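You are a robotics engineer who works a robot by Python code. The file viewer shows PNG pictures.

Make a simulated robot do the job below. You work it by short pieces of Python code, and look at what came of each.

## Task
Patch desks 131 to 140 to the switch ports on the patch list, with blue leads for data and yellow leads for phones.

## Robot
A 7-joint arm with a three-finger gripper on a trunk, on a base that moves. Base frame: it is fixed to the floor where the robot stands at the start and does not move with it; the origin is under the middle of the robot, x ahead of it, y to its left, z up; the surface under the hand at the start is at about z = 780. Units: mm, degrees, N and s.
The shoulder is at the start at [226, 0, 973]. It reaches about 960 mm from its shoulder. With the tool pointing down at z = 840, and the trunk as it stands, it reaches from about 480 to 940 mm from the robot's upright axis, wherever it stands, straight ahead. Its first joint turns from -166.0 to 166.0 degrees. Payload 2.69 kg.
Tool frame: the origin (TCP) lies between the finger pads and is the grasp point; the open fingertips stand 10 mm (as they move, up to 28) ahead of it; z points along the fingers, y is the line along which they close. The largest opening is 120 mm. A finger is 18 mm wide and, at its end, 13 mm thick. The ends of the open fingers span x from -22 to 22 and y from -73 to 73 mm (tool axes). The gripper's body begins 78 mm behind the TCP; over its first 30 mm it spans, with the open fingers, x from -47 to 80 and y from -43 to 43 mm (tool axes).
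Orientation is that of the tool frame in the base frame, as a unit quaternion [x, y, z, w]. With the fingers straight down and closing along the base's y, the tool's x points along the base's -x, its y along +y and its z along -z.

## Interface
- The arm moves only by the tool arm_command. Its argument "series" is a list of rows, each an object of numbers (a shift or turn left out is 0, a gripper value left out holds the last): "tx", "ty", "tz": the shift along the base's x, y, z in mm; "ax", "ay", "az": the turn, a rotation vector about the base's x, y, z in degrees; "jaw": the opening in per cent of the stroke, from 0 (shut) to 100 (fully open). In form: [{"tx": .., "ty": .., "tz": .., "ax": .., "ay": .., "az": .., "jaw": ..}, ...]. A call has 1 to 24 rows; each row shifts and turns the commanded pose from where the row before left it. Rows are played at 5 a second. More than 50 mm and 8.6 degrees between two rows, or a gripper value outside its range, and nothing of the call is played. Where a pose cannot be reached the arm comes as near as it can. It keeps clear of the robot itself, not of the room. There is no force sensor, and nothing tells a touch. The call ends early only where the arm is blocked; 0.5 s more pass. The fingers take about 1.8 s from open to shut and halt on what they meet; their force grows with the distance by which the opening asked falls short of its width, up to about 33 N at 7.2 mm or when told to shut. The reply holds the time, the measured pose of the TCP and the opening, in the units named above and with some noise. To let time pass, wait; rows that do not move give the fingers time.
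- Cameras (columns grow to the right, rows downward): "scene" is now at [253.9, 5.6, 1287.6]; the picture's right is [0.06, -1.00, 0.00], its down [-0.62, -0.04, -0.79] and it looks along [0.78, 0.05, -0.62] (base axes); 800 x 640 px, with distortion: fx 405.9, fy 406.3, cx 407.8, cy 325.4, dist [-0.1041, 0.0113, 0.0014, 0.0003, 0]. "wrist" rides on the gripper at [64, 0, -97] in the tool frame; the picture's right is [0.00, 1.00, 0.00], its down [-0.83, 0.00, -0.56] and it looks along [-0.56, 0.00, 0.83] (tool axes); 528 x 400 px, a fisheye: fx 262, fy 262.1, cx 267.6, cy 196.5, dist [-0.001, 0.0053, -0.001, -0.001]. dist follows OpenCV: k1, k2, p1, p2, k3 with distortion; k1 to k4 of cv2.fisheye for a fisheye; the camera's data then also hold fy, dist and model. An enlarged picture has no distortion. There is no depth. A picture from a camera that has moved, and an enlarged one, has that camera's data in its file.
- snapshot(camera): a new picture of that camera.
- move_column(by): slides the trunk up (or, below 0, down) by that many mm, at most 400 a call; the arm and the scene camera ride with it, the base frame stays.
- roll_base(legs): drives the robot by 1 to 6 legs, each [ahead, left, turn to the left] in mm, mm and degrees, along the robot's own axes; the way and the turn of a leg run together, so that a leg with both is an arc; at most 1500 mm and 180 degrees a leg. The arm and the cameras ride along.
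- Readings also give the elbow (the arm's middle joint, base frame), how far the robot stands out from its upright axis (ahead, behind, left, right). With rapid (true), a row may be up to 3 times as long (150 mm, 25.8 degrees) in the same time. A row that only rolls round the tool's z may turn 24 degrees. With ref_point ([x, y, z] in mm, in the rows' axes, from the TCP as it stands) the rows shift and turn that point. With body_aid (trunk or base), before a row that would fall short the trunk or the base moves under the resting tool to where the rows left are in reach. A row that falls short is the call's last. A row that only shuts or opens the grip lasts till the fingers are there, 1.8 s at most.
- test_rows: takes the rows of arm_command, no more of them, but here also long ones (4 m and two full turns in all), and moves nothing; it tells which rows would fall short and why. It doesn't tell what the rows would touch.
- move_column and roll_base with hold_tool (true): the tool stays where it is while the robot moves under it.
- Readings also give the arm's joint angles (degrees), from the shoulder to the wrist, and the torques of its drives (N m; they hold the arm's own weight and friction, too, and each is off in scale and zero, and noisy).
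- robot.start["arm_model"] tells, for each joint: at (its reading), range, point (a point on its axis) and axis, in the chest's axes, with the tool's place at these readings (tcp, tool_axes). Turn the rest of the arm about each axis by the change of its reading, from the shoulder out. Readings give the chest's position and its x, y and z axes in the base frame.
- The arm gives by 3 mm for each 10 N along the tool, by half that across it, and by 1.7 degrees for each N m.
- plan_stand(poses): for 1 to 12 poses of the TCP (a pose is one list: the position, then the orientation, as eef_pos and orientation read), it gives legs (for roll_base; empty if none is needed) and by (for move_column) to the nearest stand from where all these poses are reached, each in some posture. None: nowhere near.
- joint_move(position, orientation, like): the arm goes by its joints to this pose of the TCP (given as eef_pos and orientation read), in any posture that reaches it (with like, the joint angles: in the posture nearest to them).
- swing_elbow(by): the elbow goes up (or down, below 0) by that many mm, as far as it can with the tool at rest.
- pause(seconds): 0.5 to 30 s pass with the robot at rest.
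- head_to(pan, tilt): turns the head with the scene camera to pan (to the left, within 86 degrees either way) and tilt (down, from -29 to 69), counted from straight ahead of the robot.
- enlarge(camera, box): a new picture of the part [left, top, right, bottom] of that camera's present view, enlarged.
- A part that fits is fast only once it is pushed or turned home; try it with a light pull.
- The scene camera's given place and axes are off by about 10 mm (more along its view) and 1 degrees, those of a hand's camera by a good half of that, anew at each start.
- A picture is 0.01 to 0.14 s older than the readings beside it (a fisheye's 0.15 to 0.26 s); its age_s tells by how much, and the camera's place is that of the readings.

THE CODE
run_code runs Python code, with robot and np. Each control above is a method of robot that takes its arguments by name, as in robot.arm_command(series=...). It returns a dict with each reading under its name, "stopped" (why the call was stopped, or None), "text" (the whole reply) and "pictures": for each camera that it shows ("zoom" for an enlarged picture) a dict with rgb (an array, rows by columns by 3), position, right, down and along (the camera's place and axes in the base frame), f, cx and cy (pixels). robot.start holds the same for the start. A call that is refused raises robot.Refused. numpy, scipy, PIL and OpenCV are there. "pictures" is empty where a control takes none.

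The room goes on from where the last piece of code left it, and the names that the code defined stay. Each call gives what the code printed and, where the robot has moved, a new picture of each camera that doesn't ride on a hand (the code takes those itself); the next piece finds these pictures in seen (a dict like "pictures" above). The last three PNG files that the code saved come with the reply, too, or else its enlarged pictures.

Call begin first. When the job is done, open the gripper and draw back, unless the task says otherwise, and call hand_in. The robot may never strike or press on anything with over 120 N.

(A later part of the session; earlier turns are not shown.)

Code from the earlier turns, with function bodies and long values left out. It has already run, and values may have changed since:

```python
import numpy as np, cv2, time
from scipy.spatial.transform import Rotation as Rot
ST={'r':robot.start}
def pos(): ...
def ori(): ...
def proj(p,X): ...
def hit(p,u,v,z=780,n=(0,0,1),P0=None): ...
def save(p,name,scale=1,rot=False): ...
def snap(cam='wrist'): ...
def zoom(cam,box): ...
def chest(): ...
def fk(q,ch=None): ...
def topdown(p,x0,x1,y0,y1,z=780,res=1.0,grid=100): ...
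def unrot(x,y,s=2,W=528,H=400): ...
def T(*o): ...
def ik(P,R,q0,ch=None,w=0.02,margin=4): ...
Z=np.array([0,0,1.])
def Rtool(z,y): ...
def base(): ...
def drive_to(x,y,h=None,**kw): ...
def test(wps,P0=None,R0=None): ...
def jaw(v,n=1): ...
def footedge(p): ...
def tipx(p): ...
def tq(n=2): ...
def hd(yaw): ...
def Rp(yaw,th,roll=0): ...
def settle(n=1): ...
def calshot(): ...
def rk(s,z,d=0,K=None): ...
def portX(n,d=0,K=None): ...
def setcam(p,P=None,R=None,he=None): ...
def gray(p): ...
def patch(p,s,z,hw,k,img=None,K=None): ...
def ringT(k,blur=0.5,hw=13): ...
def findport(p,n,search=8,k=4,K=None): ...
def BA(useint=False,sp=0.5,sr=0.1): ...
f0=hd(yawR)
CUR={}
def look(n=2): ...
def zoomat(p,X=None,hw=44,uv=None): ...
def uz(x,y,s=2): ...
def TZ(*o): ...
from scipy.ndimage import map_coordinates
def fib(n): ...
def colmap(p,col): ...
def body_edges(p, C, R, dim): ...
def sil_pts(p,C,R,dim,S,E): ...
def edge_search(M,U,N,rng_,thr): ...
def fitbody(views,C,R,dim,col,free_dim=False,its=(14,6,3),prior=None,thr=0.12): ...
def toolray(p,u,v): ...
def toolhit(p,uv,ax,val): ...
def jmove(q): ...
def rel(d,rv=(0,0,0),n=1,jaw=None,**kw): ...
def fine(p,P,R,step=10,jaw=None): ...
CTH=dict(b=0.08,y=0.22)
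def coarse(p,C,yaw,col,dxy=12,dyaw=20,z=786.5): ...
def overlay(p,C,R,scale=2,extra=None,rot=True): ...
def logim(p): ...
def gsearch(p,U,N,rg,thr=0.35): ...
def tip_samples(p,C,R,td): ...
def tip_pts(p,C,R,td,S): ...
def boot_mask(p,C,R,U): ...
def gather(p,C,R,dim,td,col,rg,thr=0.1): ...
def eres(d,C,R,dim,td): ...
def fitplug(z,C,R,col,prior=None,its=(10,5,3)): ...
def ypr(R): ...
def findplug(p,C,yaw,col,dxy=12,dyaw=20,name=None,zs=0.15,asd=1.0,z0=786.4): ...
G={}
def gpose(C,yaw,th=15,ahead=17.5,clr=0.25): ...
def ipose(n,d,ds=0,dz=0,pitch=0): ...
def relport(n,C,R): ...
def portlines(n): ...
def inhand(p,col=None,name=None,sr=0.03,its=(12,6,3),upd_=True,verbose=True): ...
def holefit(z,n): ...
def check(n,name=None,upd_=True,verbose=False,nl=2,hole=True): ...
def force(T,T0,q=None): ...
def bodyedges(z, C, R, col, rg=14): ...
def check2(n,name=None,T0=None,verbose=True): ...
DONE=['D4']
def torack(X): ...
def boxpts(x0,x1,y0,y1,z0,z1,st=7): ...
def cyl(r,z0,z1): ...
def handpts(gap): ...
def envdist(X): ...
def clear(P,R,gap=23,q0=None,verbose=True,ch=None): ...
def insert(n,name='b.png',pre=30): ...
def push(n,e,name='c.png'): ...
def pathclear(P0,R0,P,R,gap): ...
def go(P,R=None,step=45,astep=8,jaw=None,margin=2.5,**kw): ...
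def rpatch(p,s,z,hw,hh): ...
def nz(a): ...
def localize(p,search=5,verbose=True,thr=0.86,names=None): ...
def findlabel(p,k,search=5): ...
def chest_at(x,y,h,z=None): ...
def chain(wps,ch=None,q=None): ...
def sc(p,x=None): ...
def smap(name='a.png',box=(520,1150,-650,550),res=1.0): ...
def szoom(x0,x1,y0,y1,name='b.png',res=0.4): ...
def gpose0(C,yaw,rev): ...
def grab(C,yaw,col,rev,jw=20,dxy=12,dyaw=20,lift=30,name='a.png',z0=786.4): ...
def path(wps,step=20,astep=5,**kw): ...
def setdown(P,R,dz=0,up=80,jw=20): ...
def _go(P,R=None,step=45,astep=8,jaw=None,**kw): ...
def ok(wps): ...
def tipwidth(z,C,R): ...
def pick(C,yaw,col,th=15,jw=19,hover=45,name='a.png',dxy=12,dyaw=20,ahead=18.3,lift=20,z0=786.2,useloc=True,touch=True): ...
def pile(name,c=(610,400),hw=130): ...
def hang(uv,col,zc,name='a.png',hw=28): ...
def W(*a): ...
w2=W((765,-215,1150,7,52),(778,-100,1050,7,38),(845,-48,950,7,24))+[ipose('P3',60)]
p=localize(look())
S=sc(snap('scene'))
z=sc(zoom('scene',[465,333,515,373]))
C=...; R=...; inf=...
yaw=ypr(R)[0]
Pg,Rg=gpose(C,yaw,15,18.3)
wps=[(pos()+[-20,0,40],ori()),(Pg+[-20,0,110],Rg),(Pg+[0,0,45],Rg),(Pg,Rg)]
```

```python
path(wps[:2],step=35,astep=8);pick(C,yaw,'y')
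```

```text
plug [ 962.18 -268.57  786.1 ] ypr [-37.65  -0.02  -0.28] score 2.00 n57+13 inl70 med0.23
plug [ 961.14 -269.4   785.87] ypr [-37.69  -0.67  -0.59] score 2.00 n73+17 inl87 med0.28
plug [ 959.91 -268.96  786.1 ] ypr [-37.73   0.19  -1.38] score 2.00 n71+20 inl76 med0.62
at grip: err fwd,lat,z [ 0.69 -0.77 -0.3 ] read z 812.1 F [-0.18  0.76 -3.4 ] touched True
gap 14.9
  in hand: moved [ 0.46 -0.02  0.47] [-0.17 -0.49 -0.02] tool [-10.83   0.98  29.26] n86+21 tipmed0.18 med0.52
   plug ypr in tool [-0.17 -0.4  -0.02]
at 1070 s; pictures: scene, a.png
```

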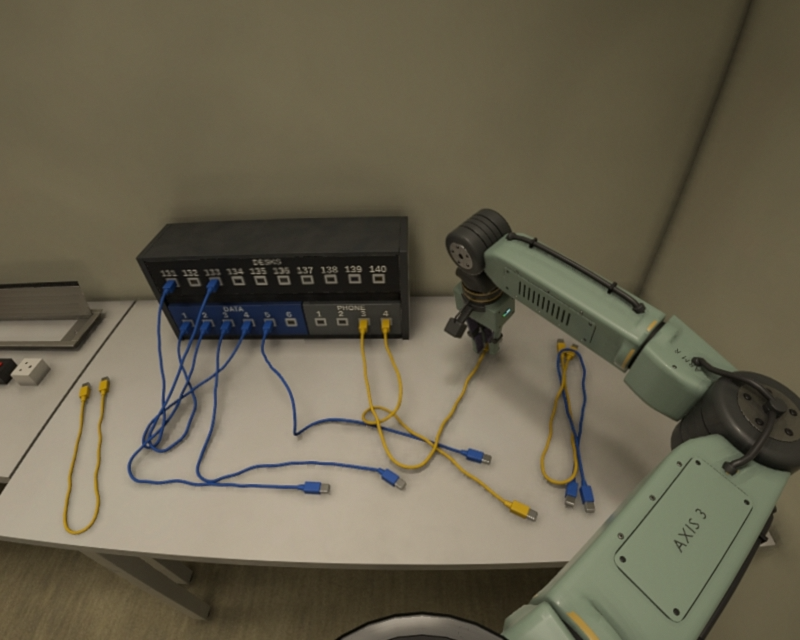

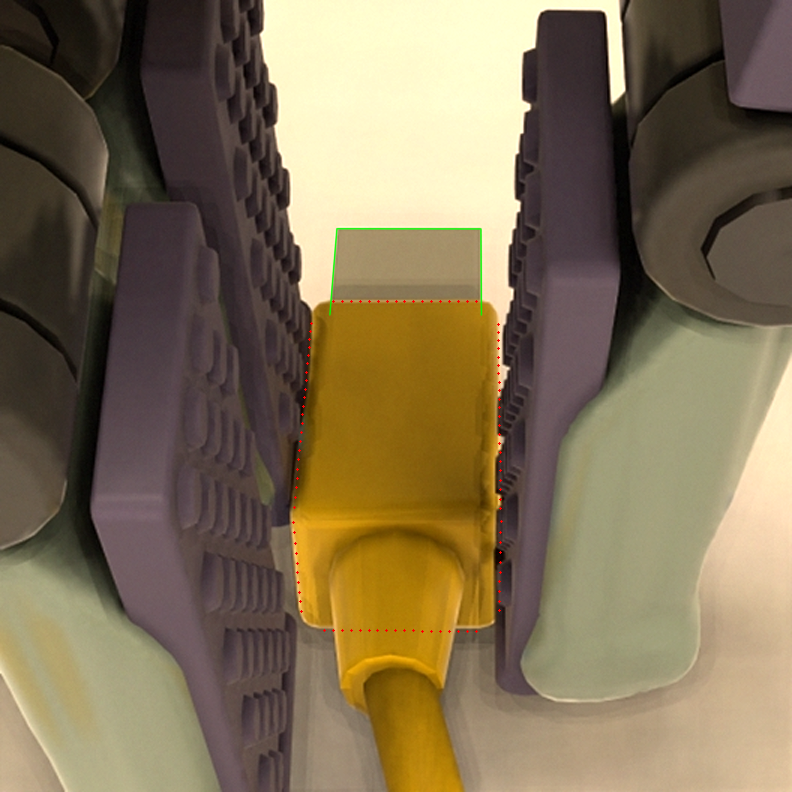

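```python
wps=W((920,-240,900,-25,15),(885,-160,955,-5,15))+[ipose('140',45)]
chain(wps);assert ok(wps);path(wps,step=20,astep=5)
print(insert('140'));print(DONE);save(snap(),'c.png',2,rot=True)
```

```text
clear hand(rack,back,right) [100. 176. 343.] arm [158. 210. 113.] ik err 0.0 [ 62.  94. -79. 106.  83. -96.  75.]
clear hand(rack,back,right) [ 69. 206. 423.] arm [203. 243. 133.] ik err 0.0 [ 57.  98. -72. 111.  90. -98.  66.]
clear hand(rack,back,right) [ 60. 199. 508.] arm [195. 231. 180.] ik err 0.0 [ 46.  98. -73. 108.  90. -97.  62.]
every row is in reach
  in hand: moved [ 0.25 -0.08  0.26] [-0.29  1.11 -0.  ] tool [-11.14   0.9   29.06] n85+21 tipmed0.22 med0.53
140 d,s,z [29.93 -0.7   1.06] ypr [-0.34  0.86 -0.45] tool [-11.14   0.9   29.06] np 17 hole [nan nan nan] T [ 1.54 26.62  8.04 -0.8  -0.52  0.23]
140 d,s,z [ 4.04 -0.24  0.75] ypr [-0.1  -1.18  0.04] tool [-10.85   0.96  29.24] np 15 hole [ 0.55 -0.72  0.17] T [ 1.42 27.78  8.37 -0.86 -0.47  0.25]
140 d,s,z [ 2.86 -0.49 -1.23] ypr [-0.15 -0.04  0.05] tool [-10.82   1.03  29.26] np 17 hole [ 0.55 -0.75  0.19] T [ 1.42 27.81  8.2  -0.77 -0.49  0.26]
140 d,s,z [ 0.9   0.43 -0.28] ypr [-0.02 -0.13  0.07] tool [-10.81   0.9   29.28] np 16 hole [ 0.54 -0.69  0.19] T [ 1.39 27.73  8.17 -0.51 -0.48  0.3 ]
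140 d,s,z [ 1.84  0.38 -0.43] ypr [-0.19 -0.1   0.09] tool [-10.82   0.97  29.27] np 15 hole [ 0.52 -0.68  0.14] T [ 1.27 28.05  8.11 -0.55 -0.46  0.32]
140 d,s,z [ 1.78 -0.61  0.51] ypr [ 0.06 -0.08  0.07] tool [-10.82   0.92  29.28] np 14 hole [ 0.57 -0.75  0.18] T [ 1.29 27.96  8.27 -0.55 -0.47  0.27]
140 d,s,z [1.85 0.34 0.46] ypr [-0.22 -0.11  0.08] tool [-10.82   0.98  29.28] np 16 hole [ 0.56 -0.71  0.12] T [ 1.55 27.68  8.32 -0.47 -0.49  0.27]
140 d,s,z [0.34 0.85 0.02] ypr [-0.22 -0.1   0.05] slip [-0.02  0.57] np 16 F [ 0.24  0.08 -0.59]
140 d,s,z [-2.5   0.85  0.11] ypr [-0.19 -0.08  0.07] slip [0.44 0.1 ] np 15 F [ 1.32  0.02 -0.05]
140 d,s,z [-4.03  0.84  0.11] ypr [-0.2   0.08  0.05] slip [0.46 0.09] np 16 F [ 3.66  0.43 -0.31]
140 d,s,z [-6.77  0.9   0.15] ypr [-0.23  0.16  0.01] slip [0.45 0.46] np 14 F [ 5.1   1.49 -0.38]
140 d,s,z [-8.44  0.86  0.13] ypr [-0.25  0.32  0.02] slip [0.45 0.74] np 14 F [10.29  2.05 -1.62]
140 d,s,z [-12.15   0.91   0.09] ypr [-0.22  0.29  0.04] slip [0.92 0.74] np 15 F [ 9.02  1.41 -1.17]
140 d,s,z [-13.03   0.92   0.06] ypr [-0.17  0.28  0.04] slip [0.41 0.74] np 13 F [ 9.13  1.53 -1.43]
140 d,s,z [-13.55   0.89   0.09] ypr [-0.15  0.31  0.03] slip [0.87 0.73] np 13 F [ 9.76  1.77 -1.11]
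140 d,s,z [-13.65   0.96   0.11] ypr [-0.1   0.53 -0.05] slip [0.88 0.73] np 13 F [13.07  2.34 -1.26]
140 d,s,z [-13.66   0.97   0.17] ypr [-0.13 -0.2   0.04] slip [0.89 0.73] np 12 F [-0.04 -0.19 -2.45]
SEATED 140 depth 13.65 pull 0.0 N
True
['D4', 'D1', 'D2', '131', 'D3', '133', 'D5', 'P4', 'P3', '140']
at 1106 s; pictures: scene, b.png, c.png
```

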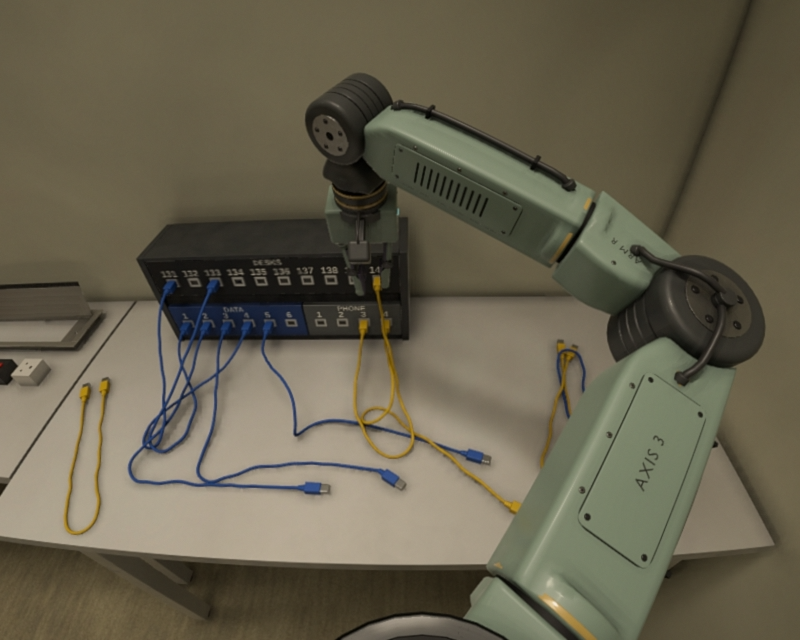

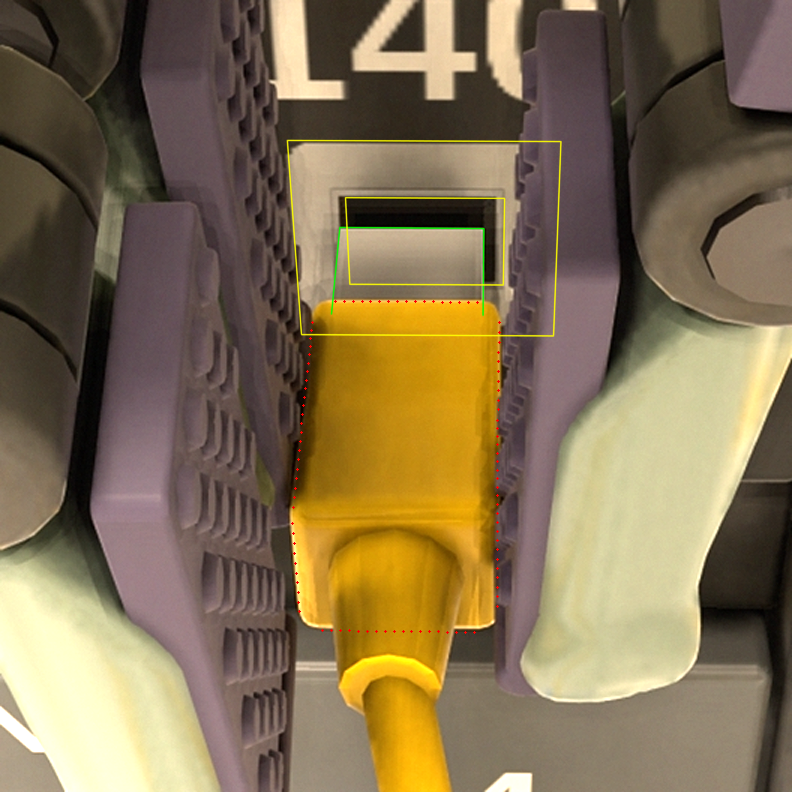

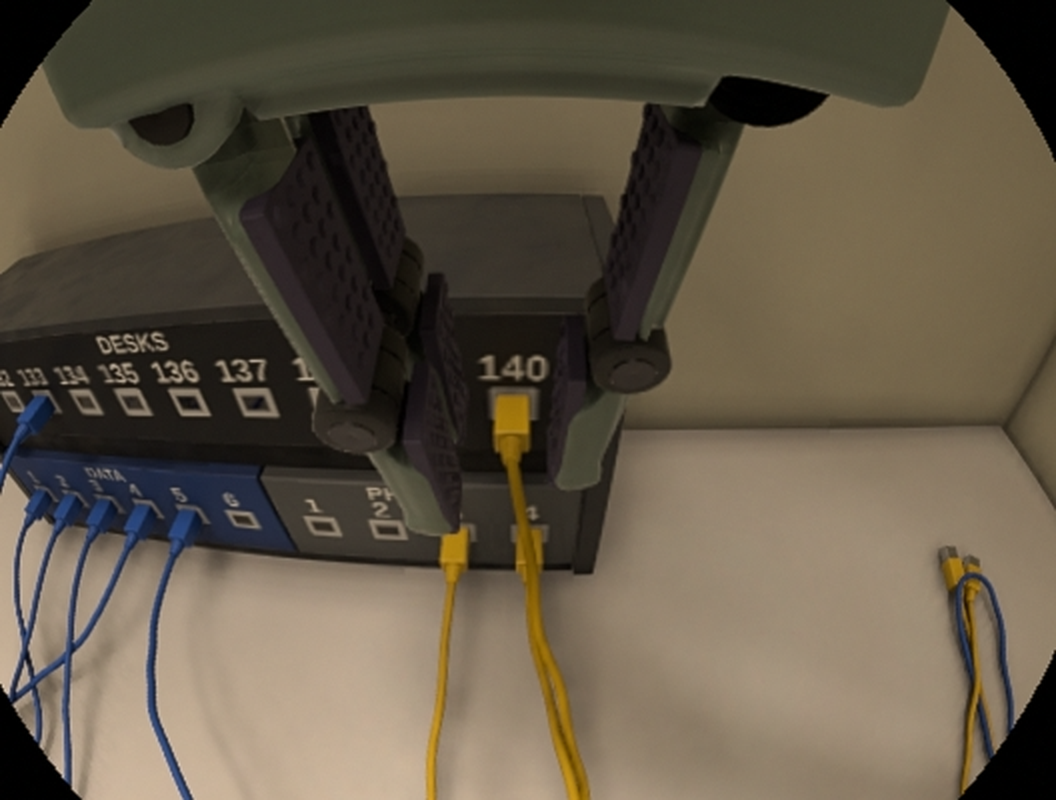

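```python
def finish(n,e,T0,lag,name='c.png'):
    dh=e[0];rel(-(lag+1.2)*f0,n=3);p,e,F=check2(n,name,T0)
    for i in range(4):
        if F[0]<-3 or e[0]-dh>0.6: break
        rel(-1.2*f0,n=2);p,e,F=check2(n,name,T0)
    if e[0]-dh>0.6: print('CAME BACK');return False
    Fp=F[0];rel((1.7+min(3,max(0,-F[0])*0.3))*f0);jaw(19);rel(-8*f0+14*Z,n=2);rel(-50*f0+35*Z,n=3)
    if n not in DONE: DONE.append(n)
    print('SEATED',n,'depth %.2f'%-dh,'pull %.1f N'%-Fp);return True
def push(n,e,name='c.png'):
    T0=CUR['T0'];d0=CUR['d0'];G['slip']=G.get('slip',0)
    for i in range(16):
        st=2.0 if e[0]>-3 else (3.0 if e[0]>-10 else 1.5)
        prev=e[0];rel(st*f0,n=2);CUR['cmd']+=st;p,e,F=check2(n,name,T0);lag=e[0]-(d0-CUR['cmd'])
        if e[0]>-3 and F[0]>6: print('BLOCKED at the mouth, lag',lag);rel(-(lag+2.5)*f0,n=2);return False
        if F[0]>19 or abs(G['slip'])>2: break
        if e[0]<-12.5 and F[0]>14.5 and prev-e[0]<0.4: break
    CUR['lag']=lag
    if e[0]>-12.5: print('NOT HOME',e,'lag',lag);rel(-(lag-1)*f0,n=2);return False
    return finish(n,e,T0,lag,name)
def retest(n):
    G['slip']=0;P,R=ipose(n,-13.0)
    go(P-30*f0+30*Z,R,step=20,jaw=19);p=localize(look());fine(p,P-8*f0+14*Z,R);p=localize(look());fine(p,P,R,step=4);p=localize(look(3));print('at',p['tcp']-P)
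    T0=CUR['T'].copy();jaw(0);p,e,F=check2(n,'b.png',T0);CUR.update(T0=T0,d0=e[0],cmd=0);return push(n,e)
print(retest('140'))
```

```text
loc 13 marks [-1.02 -0.15 -0.34 -0.04  0.    0.  ] rms 0.07
loc 14 marks [-0.86  1.31  0.53 -0.08 -0.05 -0.04] rms 0.06
loc 13 marks [ 0.14  0.2  -0.84 -0.07  0.06 -0.02] rms 0.06
at [-0.95  0.74 -0.62]
140 d,s,z [-14.28   0.83  -0.86] ypr [-0.21  0.16  0.25] slip [2.17 1.53] np 12 F [ 0.16 -0.07  0.1 ]
140 d,s,z [-14.94   0.89  -0.91] ypr [-0.17  0.29  0.2 ] slip [2.72 2.19] np 12 F [3.08 0.48 0.04]
140 d,s,z [-14.79   0.85  -0.87] ypr [-0.2   0.19  0.22] slip [2.66 1.86] np 12 F [ 0.43 -0.03  0.35]
140 d,s,z [-14.96   0.9   -0.83] ypr [-0.21 -0.16  0.3 ] slip [2.71 2.19] np 14 F [-5.96 -1.26  0.22]
SEATED 140 depth 14.94 pull 6.0 N
True
at 1122 s; pictures: scene, b.png, c.png
```

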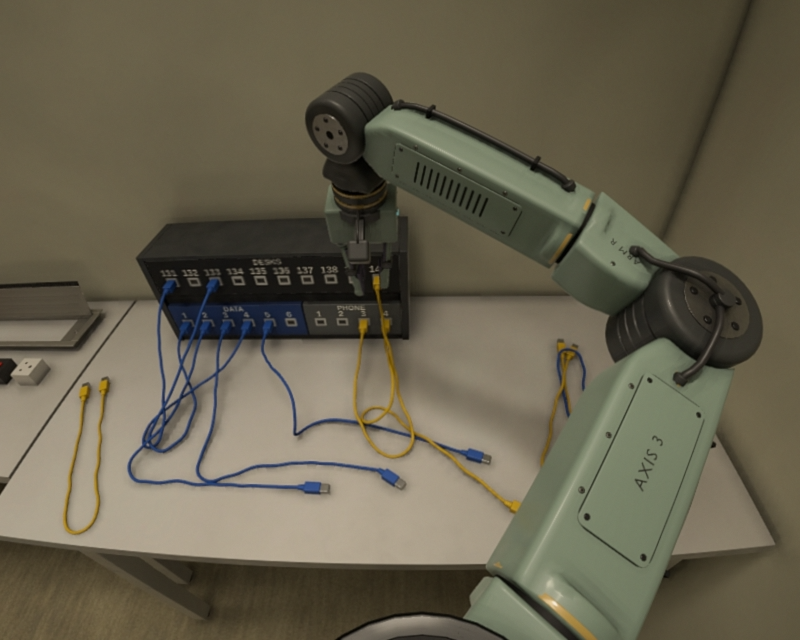

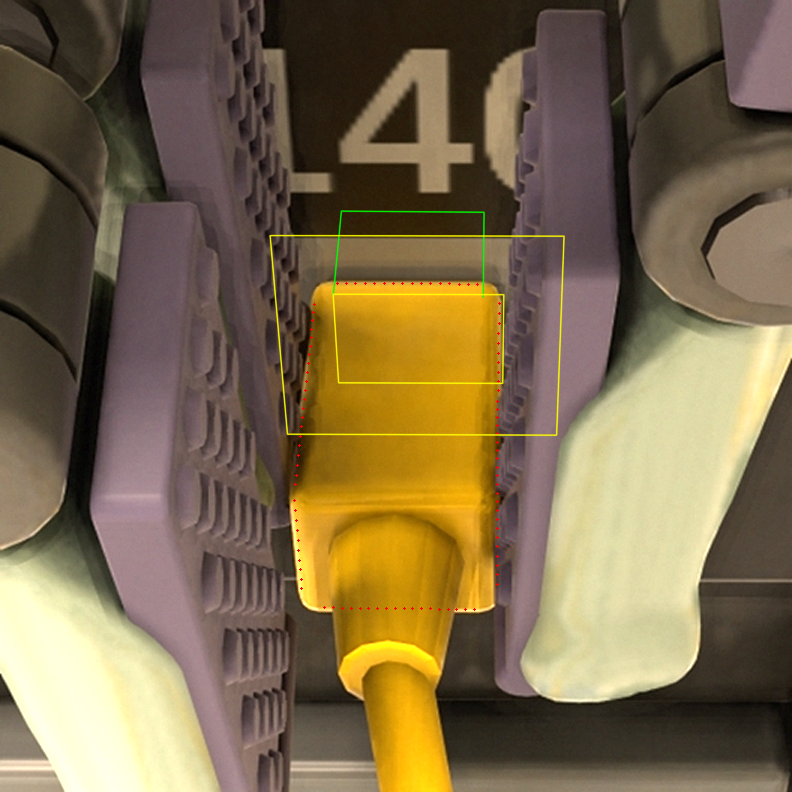

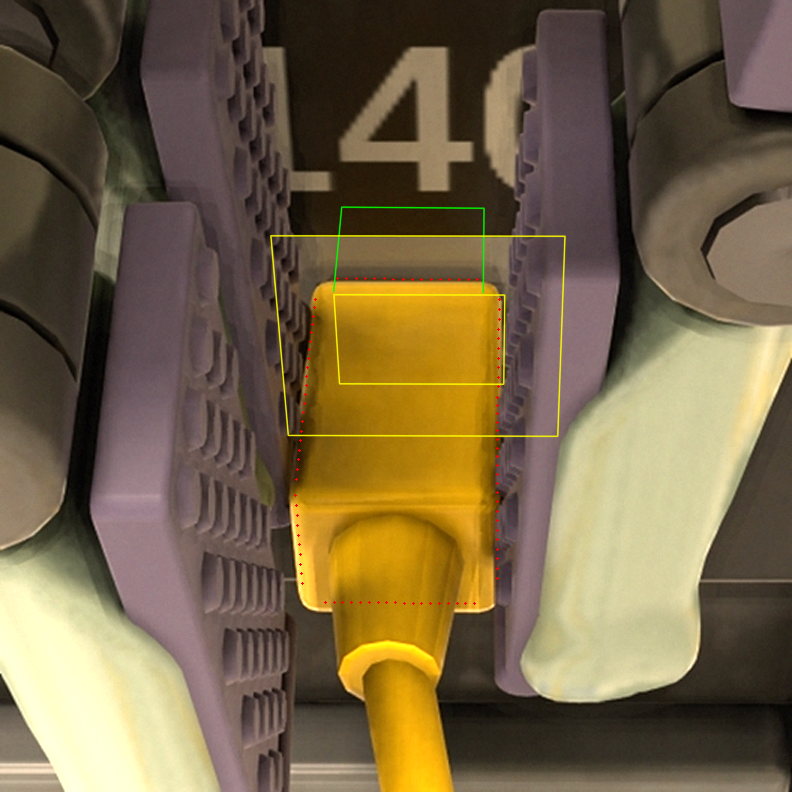

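```python
wps=W((860,-200,1020,0,20),(880,-400,1110,0,25));chain(wps);assert ok(wps);path(wps,step=40,astep=8)
S=smap('a.png');szoom(640,1030,-520,-300,'b.png',0.4)
p=look();save(p,'c.png',2,rot=True)
```

```text
clear hand(rack,back,right) [112. 236. 388.] arm [285. 293. 108.] ik err 0.0 [  64.   98.  -62.  115.   93. -102.   58.]
clear hand(rack,back,right) [296. 239. 187.] arm [436. 317.  73.] ik err 0.0 [  79.   99.  -52.   97.   92. -104.   27.]
every row is in reach
at 1126 s; pictures: scene, a.png, b.png, c.png
```

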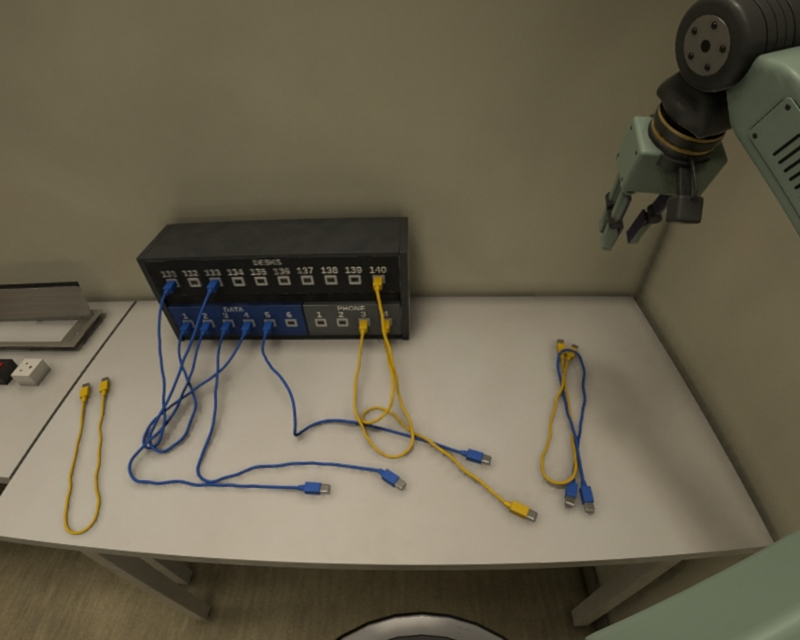

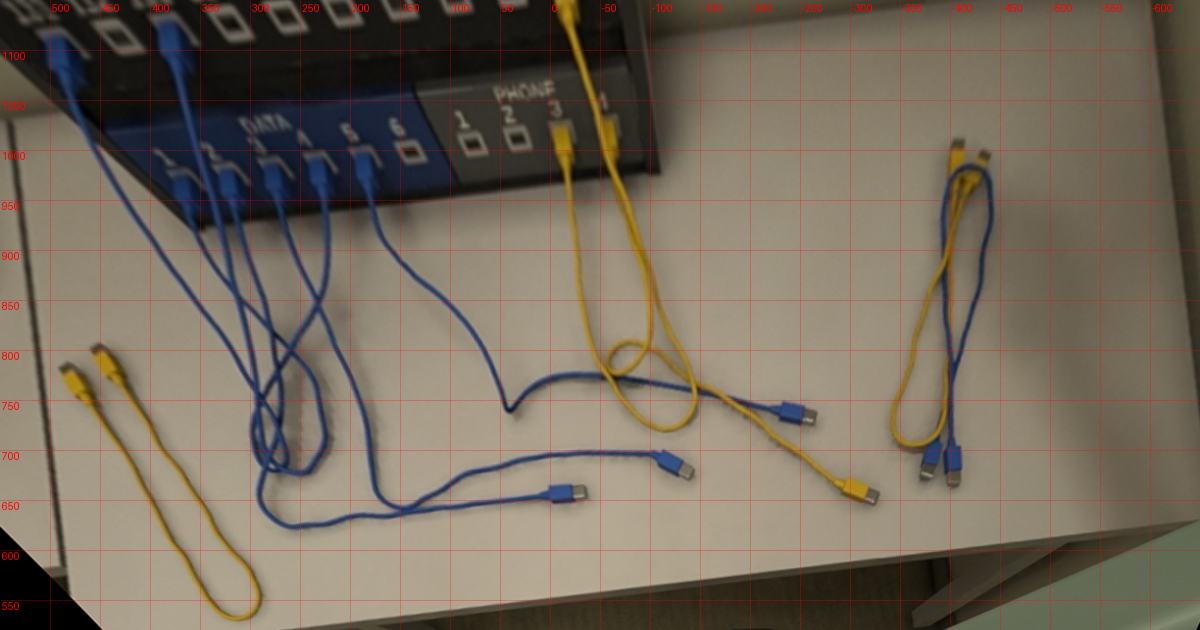

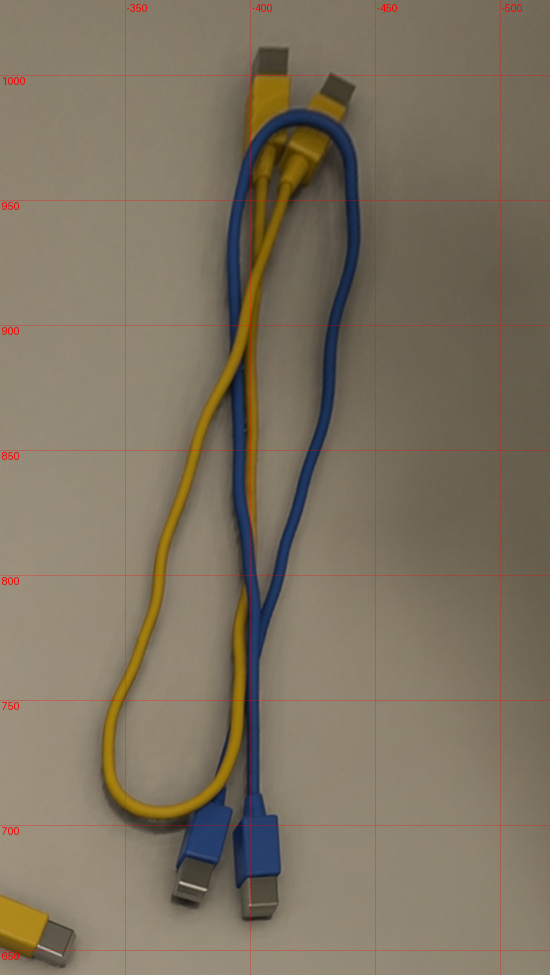

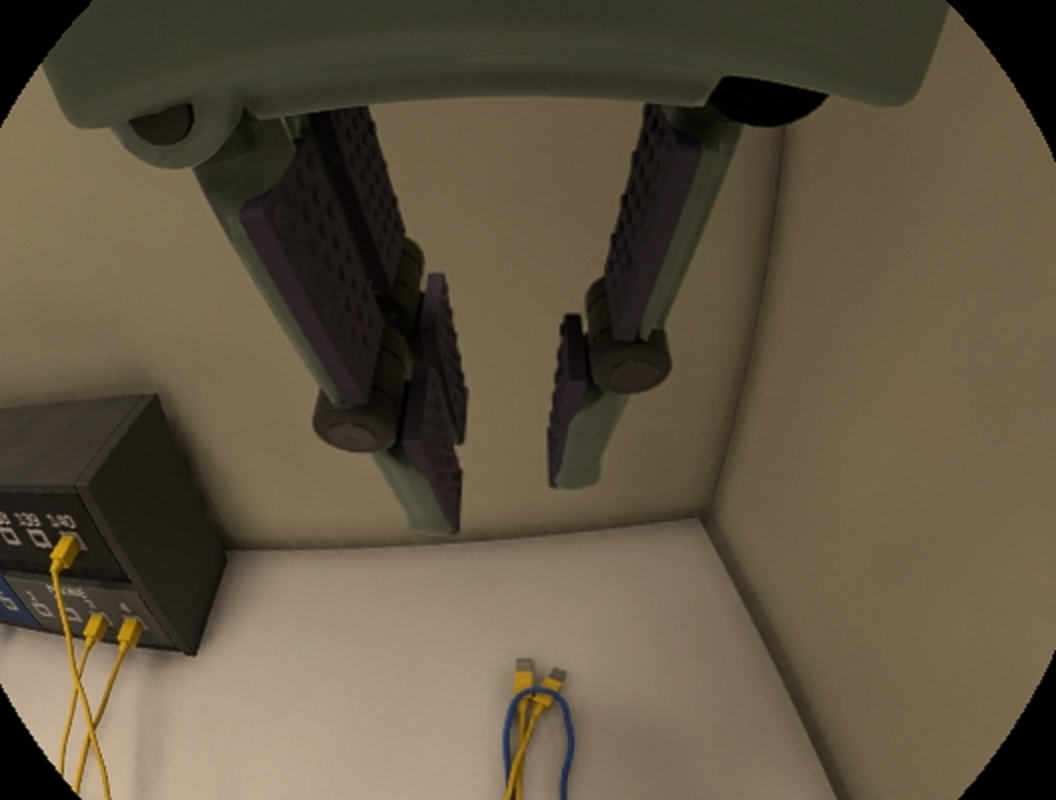

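```python
wps=W((900,-400,930,0,5));chain(wps);path(wps,step=30,jaw=60)
p=look();z=zoomat(p,[940,-410,786],70);save(z,'a.png',1,rot=True)
z=zoomat(p,[850,-400,786],90);save(z,'b.png',1,rot=True)
wps=W((780,-390,930,0,5));chain(wps);path(wps,step=30)
p=look();z=zoomat(p,[760,-390,786],90);save(z,'c.png',1,rot=True)
```

```text
clear hand(rack,back,right) [256. 212. 181.] arm [303. 219.  76.] ik err 0.0 [  74.   92.  -72.   92.   91. -103.   26.]
clear hand(rack,back,right) [298. 329. 206.] arm [346. 337.  53.] ik err 0.0 [  91.   93.  -71.  117.   99. -102.   34.]
at 1131 s; pictures: scene, a.png, b.png, c.png
```

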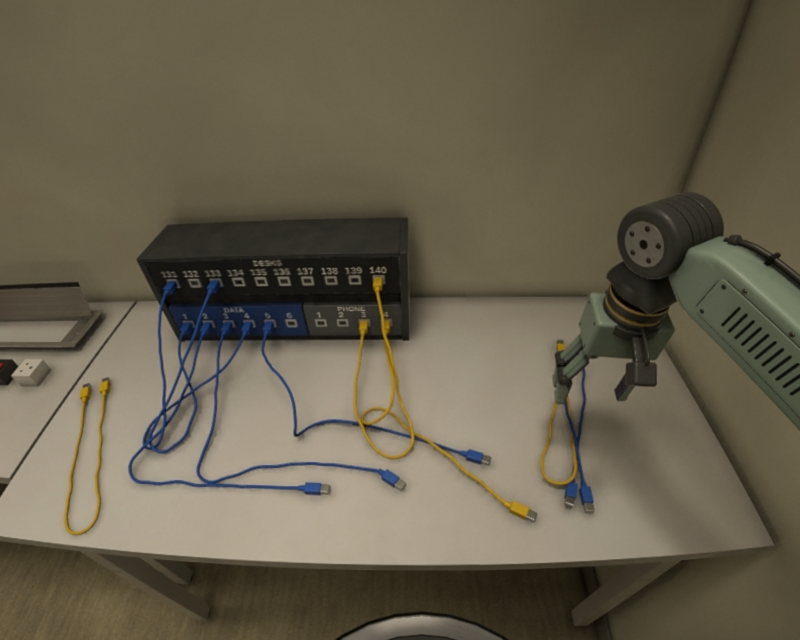

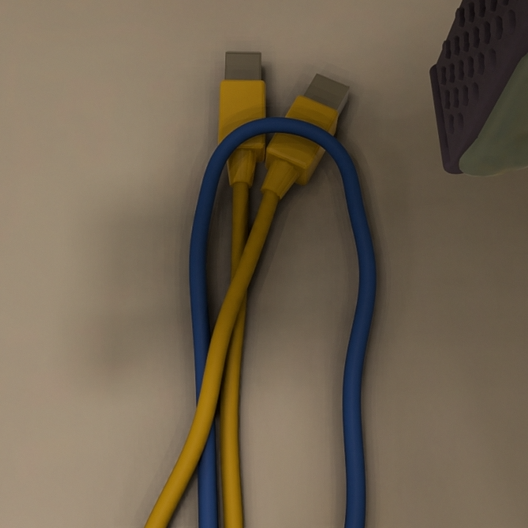

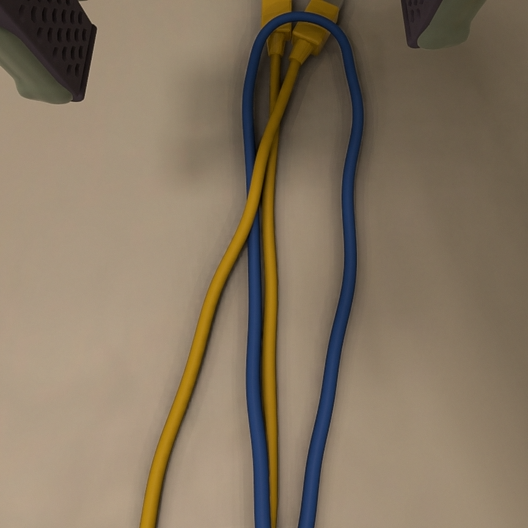

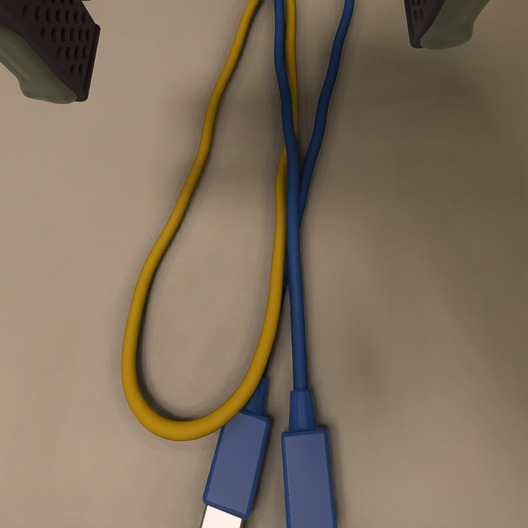

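```python
def findcable(p,C,yaw,col,z=784,w=14,L=22):
    M=colmap(p,col);pts=[]
    for t in np.arange(-L,L+.1,2.):
        s=np.arange(-w,w+.01,0.25);X=np.array([C[0],C[1],z])+t*hd(yaw)+s[:,None]*hd(yaw+90)
        uv=proj(p,X);m=map_coordinates(M,[uv[:,1],uv[:,0]],order=1,cval=-1)>CTH[col]
        from scipy.ndimage import label
        lb,n=label(m);c=[(abs(s[lb==k].mean()),s[lb==k].mean()) for k in range(1,n+1) if 10<(lb==k).sum()<34]
        if c: pts.append((t,min(c)[1]))
    pts=np.array(pts);b,a=np.polyfit(pts[:,0],pts[:,1],1)
    Cn=np.array([C[0],C[1],z])+a*hd(yaw+90);print('cable',Cn,'yaw %.1f'%(yaw+np.degrees(np.arctan(b))),'n',len(pts));return Cn,yaw+np.degrees(np.arctan(b))
def cgrab(C,yaw,col,jw=12,z=784,zg=808.8,name='a.png',w=14):
    P,R=gpose0(C,yaw,False);go(P+[0,0,45],R,jaw=max(jw,25));p=look();C,yaw=findcable(p,C,yaw,col,z,w)
    P,R=gpose0(C,yaw,False);fine(p,P+[0,0,16],R,jaw=jw);p=look();C,yaw=findcable(p,C,yaw,col,z,5,14);T0=CUR['T']
    P,R=gpose0(C,yaw,False);P[2]=zg;fine(p,P,R,step=5);p=look(2);CUR['C']=p['tcp'];print('at',p['tcp'],'F',force(CUR['T'],T0));save(zoomat(p,C,90),name,1,rot=True)
    jaw(0);print('gap',ST['r']['finger_gap']);G.clear()
C=np.array([815,-366,784.]);P,R=gpose0(C,-16,False);wps=[(P+[0,0,45],R),(P,R),(P+[-60,16,45],R)];chain(wps);assert ok(wps)
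cgrab(C,-16,'y')
rel([-5,1,20],n=4);save(look(),'b.png',2,rot=True)
```

```text
clear hand(rack,back,right) [257. 281. 219.] arm [269. 279.  58.] ik err 0.0 [ 84.  94. -84. 112.  96. -94.  51.]
clear hand(rack,back,right) [257. 281. 219.] arm [257. 279.  57.] ik err 0.0 [ 84.  91. -88. 113.  91. -91.  51.]
clear hand(rack,back,right) [279. 339. 243.] arm [292. 337.  53.] ik err 0.0 [ 91.  93. -82. 124.  97. -94.  56.]
every row is in reach
cable [ 814.6  -367.38  784.  ] yaw -13.8 n 23
cable [ 814.49 -367.84  784.  ] yaw -14.8 n 15
at [ 815.5  -369.4   812.55] F [-0.03  0.13 -0.55]
gap 0.0
at 1141 s; pictures: scene, a.png, b.png
```

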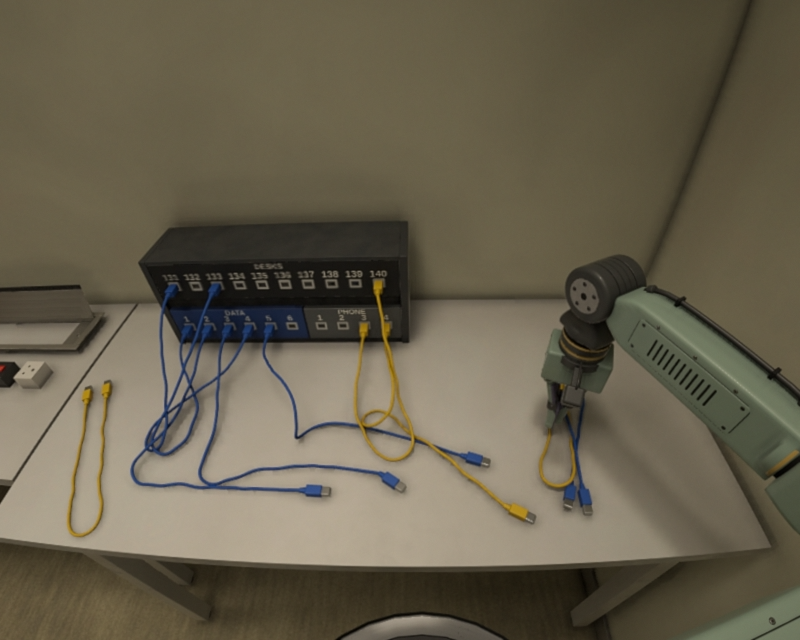

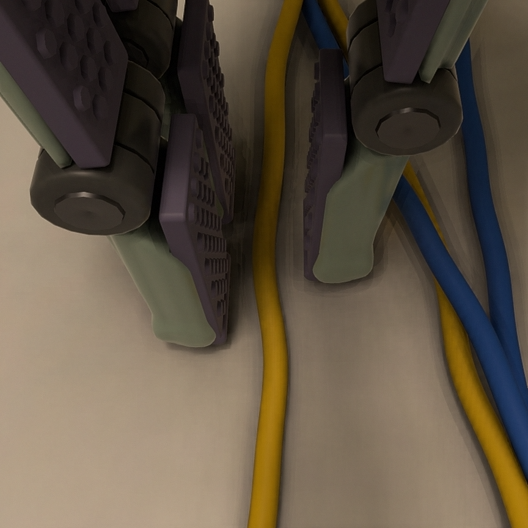

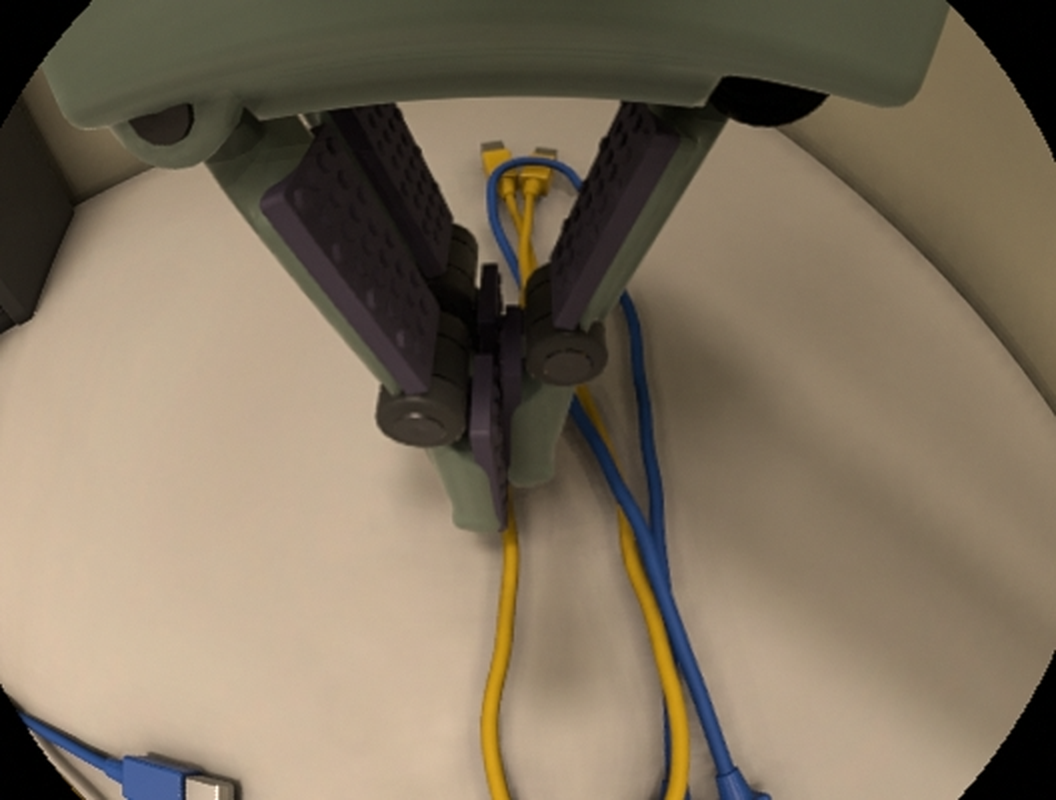

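```python
def cgrab(C,yaw,col,jw=12,z=784,zg=808.3,name='a.png',w=14,hover=True):
    P,R=gpose0(C,yaw,False)
    if hover: go(P+[0,0,45],R,jaw=max(jw,25));p=look();C,yaw=findcable(p,C,yaw,col,z,w)
    else: jaw(jw);p=look()
    P,R=gpose0(C,yaw,False);fine(p,P+[0,0,16],R,jaw=jw);p=look();C,yaw=findcable(p,C,yaw,col,z,5,14)
    P,R=gpose0(C,yaw,False);P[2]=zg+4;fine(p,P,R,step=5);p=look(3);T0=CUR['T']
    for i in range(8):
        dz=p['tcp'][2]-zg;rel([0,0,-max(1,min(3,dz-1))]);p=look(2);CUR['C']=p['tcp'];F=force(CUR['T'],T0);print('at',p['tcp'],'F',F)
        if F[2]<-2 or p['tcp'][2]<zg-1.5: break
    save(zoomat(p,C,90),name,1,rot=True);rel([0,0,1.0])
    jaw(0);print('gap',ST['r']['finger_gap']);G.clear()
cgrab(np.array([814.5,-367.8,784]),-14.8,'y',hover=False)
rel([-5,1,20],n=4);save(look(),'b.png',2,rot=True);print(ST['r']['finger_gap'])
```

```text
cable [ 814.83 -366.54  784.  ] yaw -14.7 n 15
at [ 814.6  -369.55  809.1 ] F [ 0.02 -0.14  0.39]
at [ 814.9 -369.   808.3] F [-0.05  0.08  0.13]
at [ 814.9 -369.   807.9] F [-0.31 -0.01 -1.39]
at [ 814.9 -369.   807.8] F [ 0.03  0.01 -4.83]
gap 4.9
4.0
at 1159 s; pictures: scene, a.png, b.png
```

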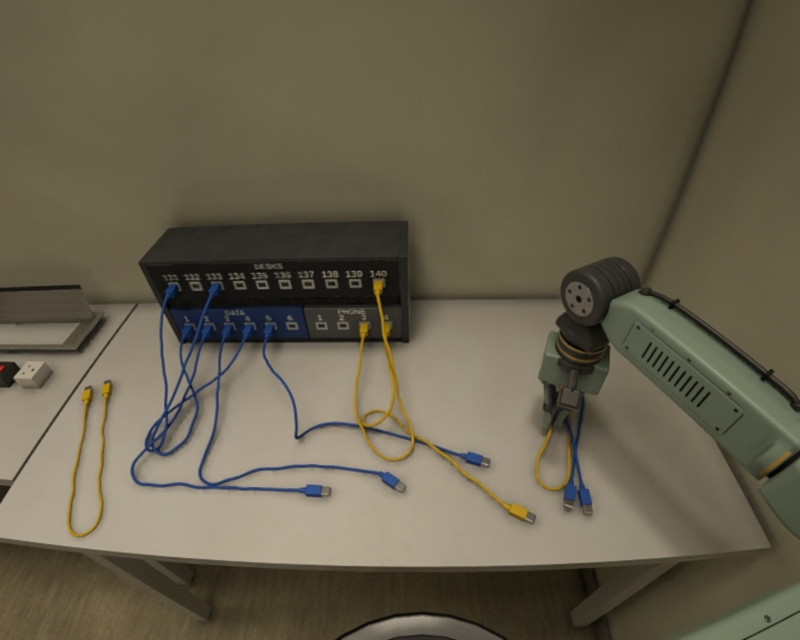

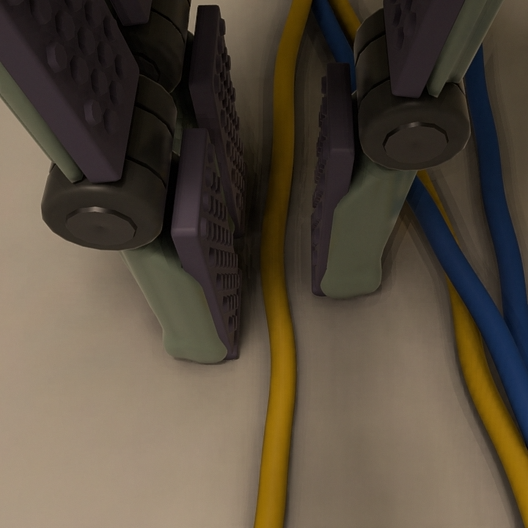

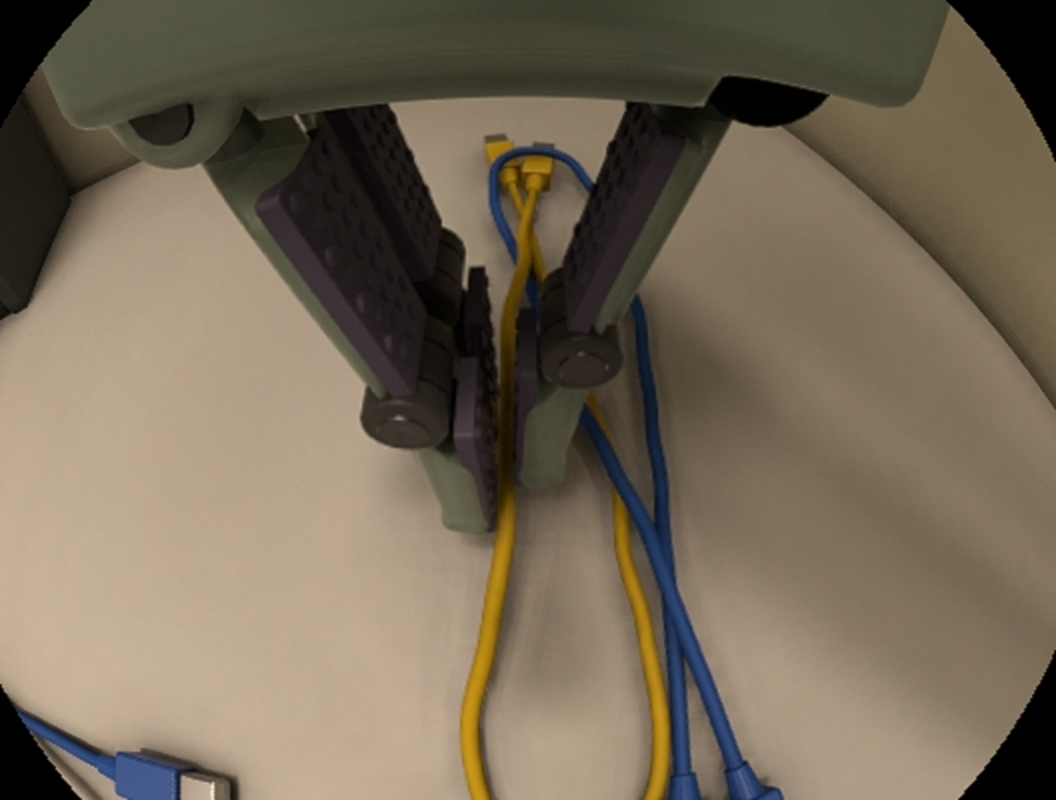

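```python
rel([-32,9,15],n=8);rel([-5,5,50],n=6);p=look();save(p,'b.png',2,rot=True);print(ST['r']['finger_gap'],pos())
```

```text
4.0 [ 771.2 -354.8  893.4]
at 1166 s; pictures: scene, b.png
```

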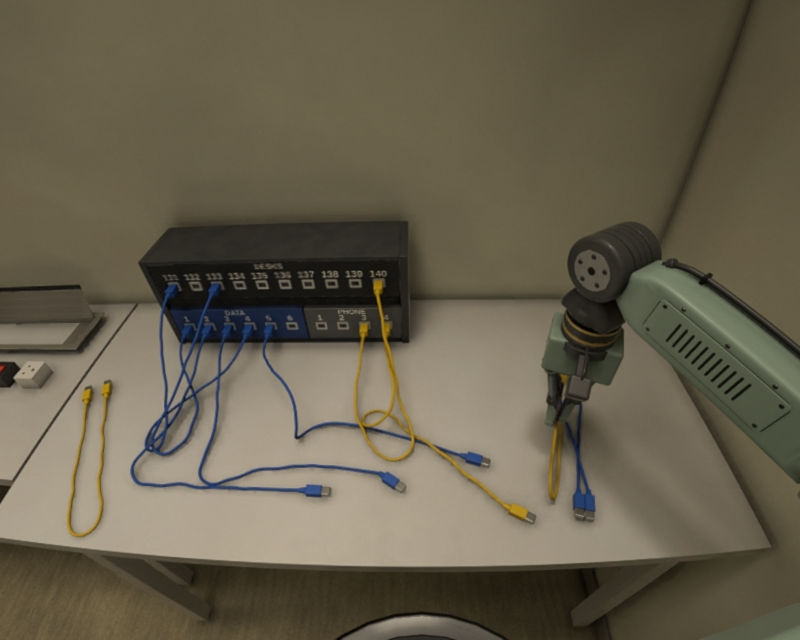

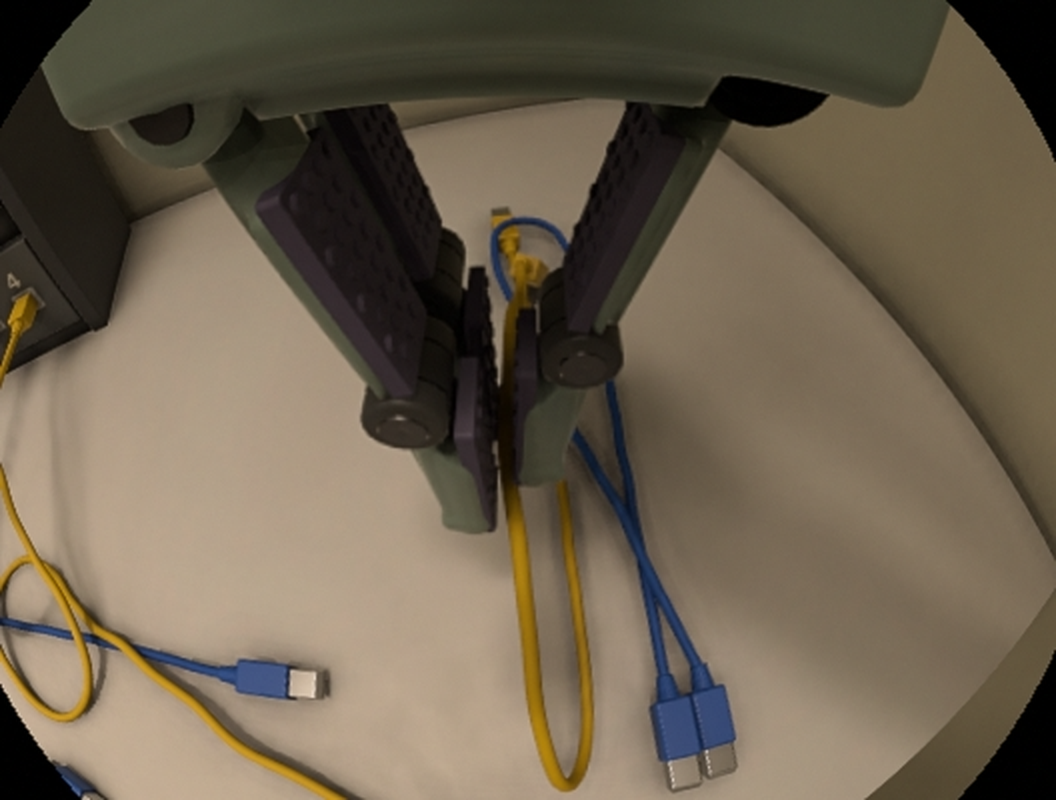

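```python
go(np.array([790,-350,960.]),step=12);go(np.array([810,-300,975.]),Rp(5,0),step=12,astep=4);p=look();save(p,'b.png',2,rot=True);print(ST['r']['finger_gap'],pos())
```

```text
4.0 [ 810.1 -300.8  976. ]
at 1171 s; pictures: scene, b.png
```

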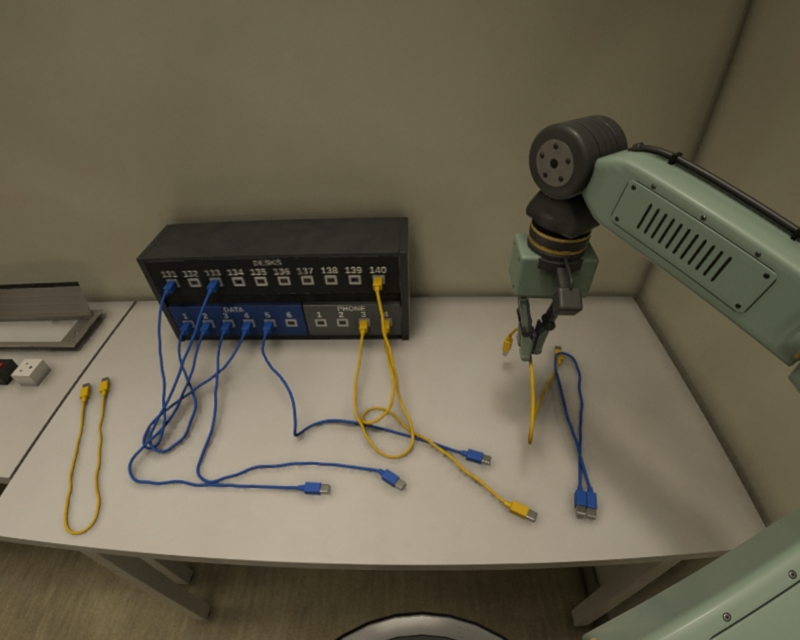

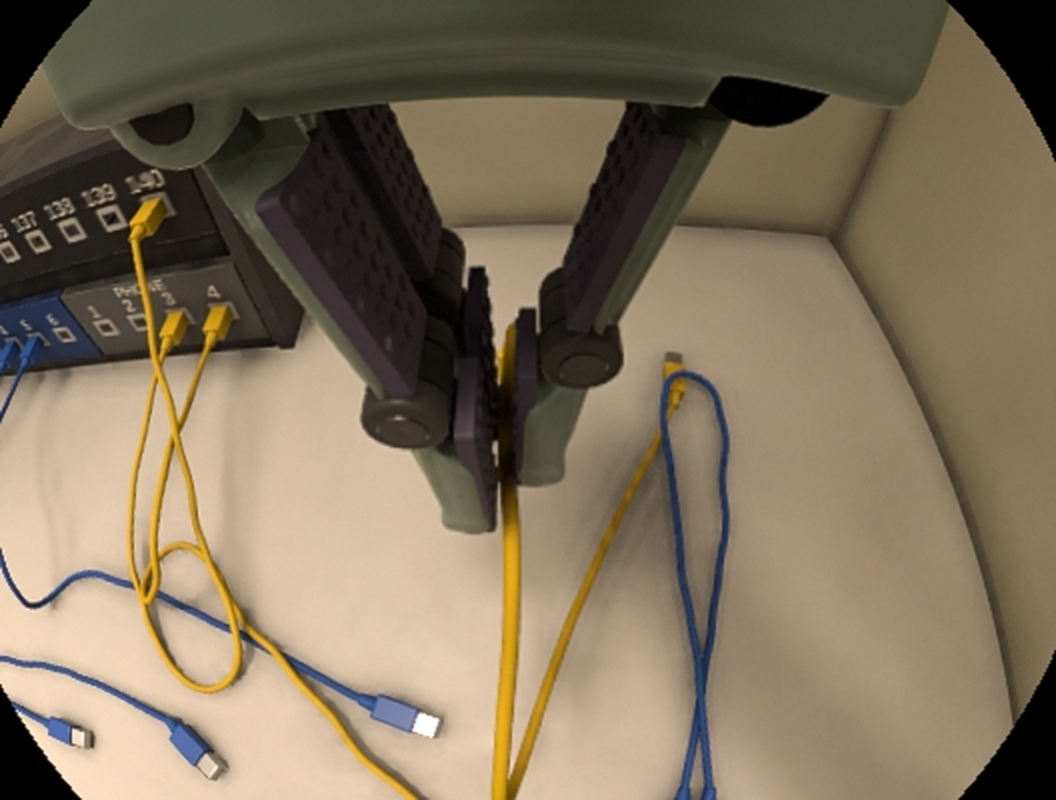

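```python
wps=W((780,-255,990,8,0),(760,-225,1000,10,0));chain(wps);assert ok(wps);path(wps,step=8,astep=4);p=look();save(p,'b.png',2,rot=True);print(ST['r']['finger_gap'],pos());pile('a.png',c=(520,400),hw=110)
```

```text
clear hand(rack,back,right) [212. 307. 340.] arm [292. 299.  90.] ik err 0.0 [  77.  107.  -70.  116.  115. -100.   43.]
clear hand(rack,back,right) [219. 323. 372.] arm [300. 316.  96.] ik err 0.0 [ 76. 109. -67. 119. 118. -99.  46.]
every row is in reach
4.0 [ 759.7 -225.3 1000.1]
at 1176 s; pictures: scene, b.png, a.png
```

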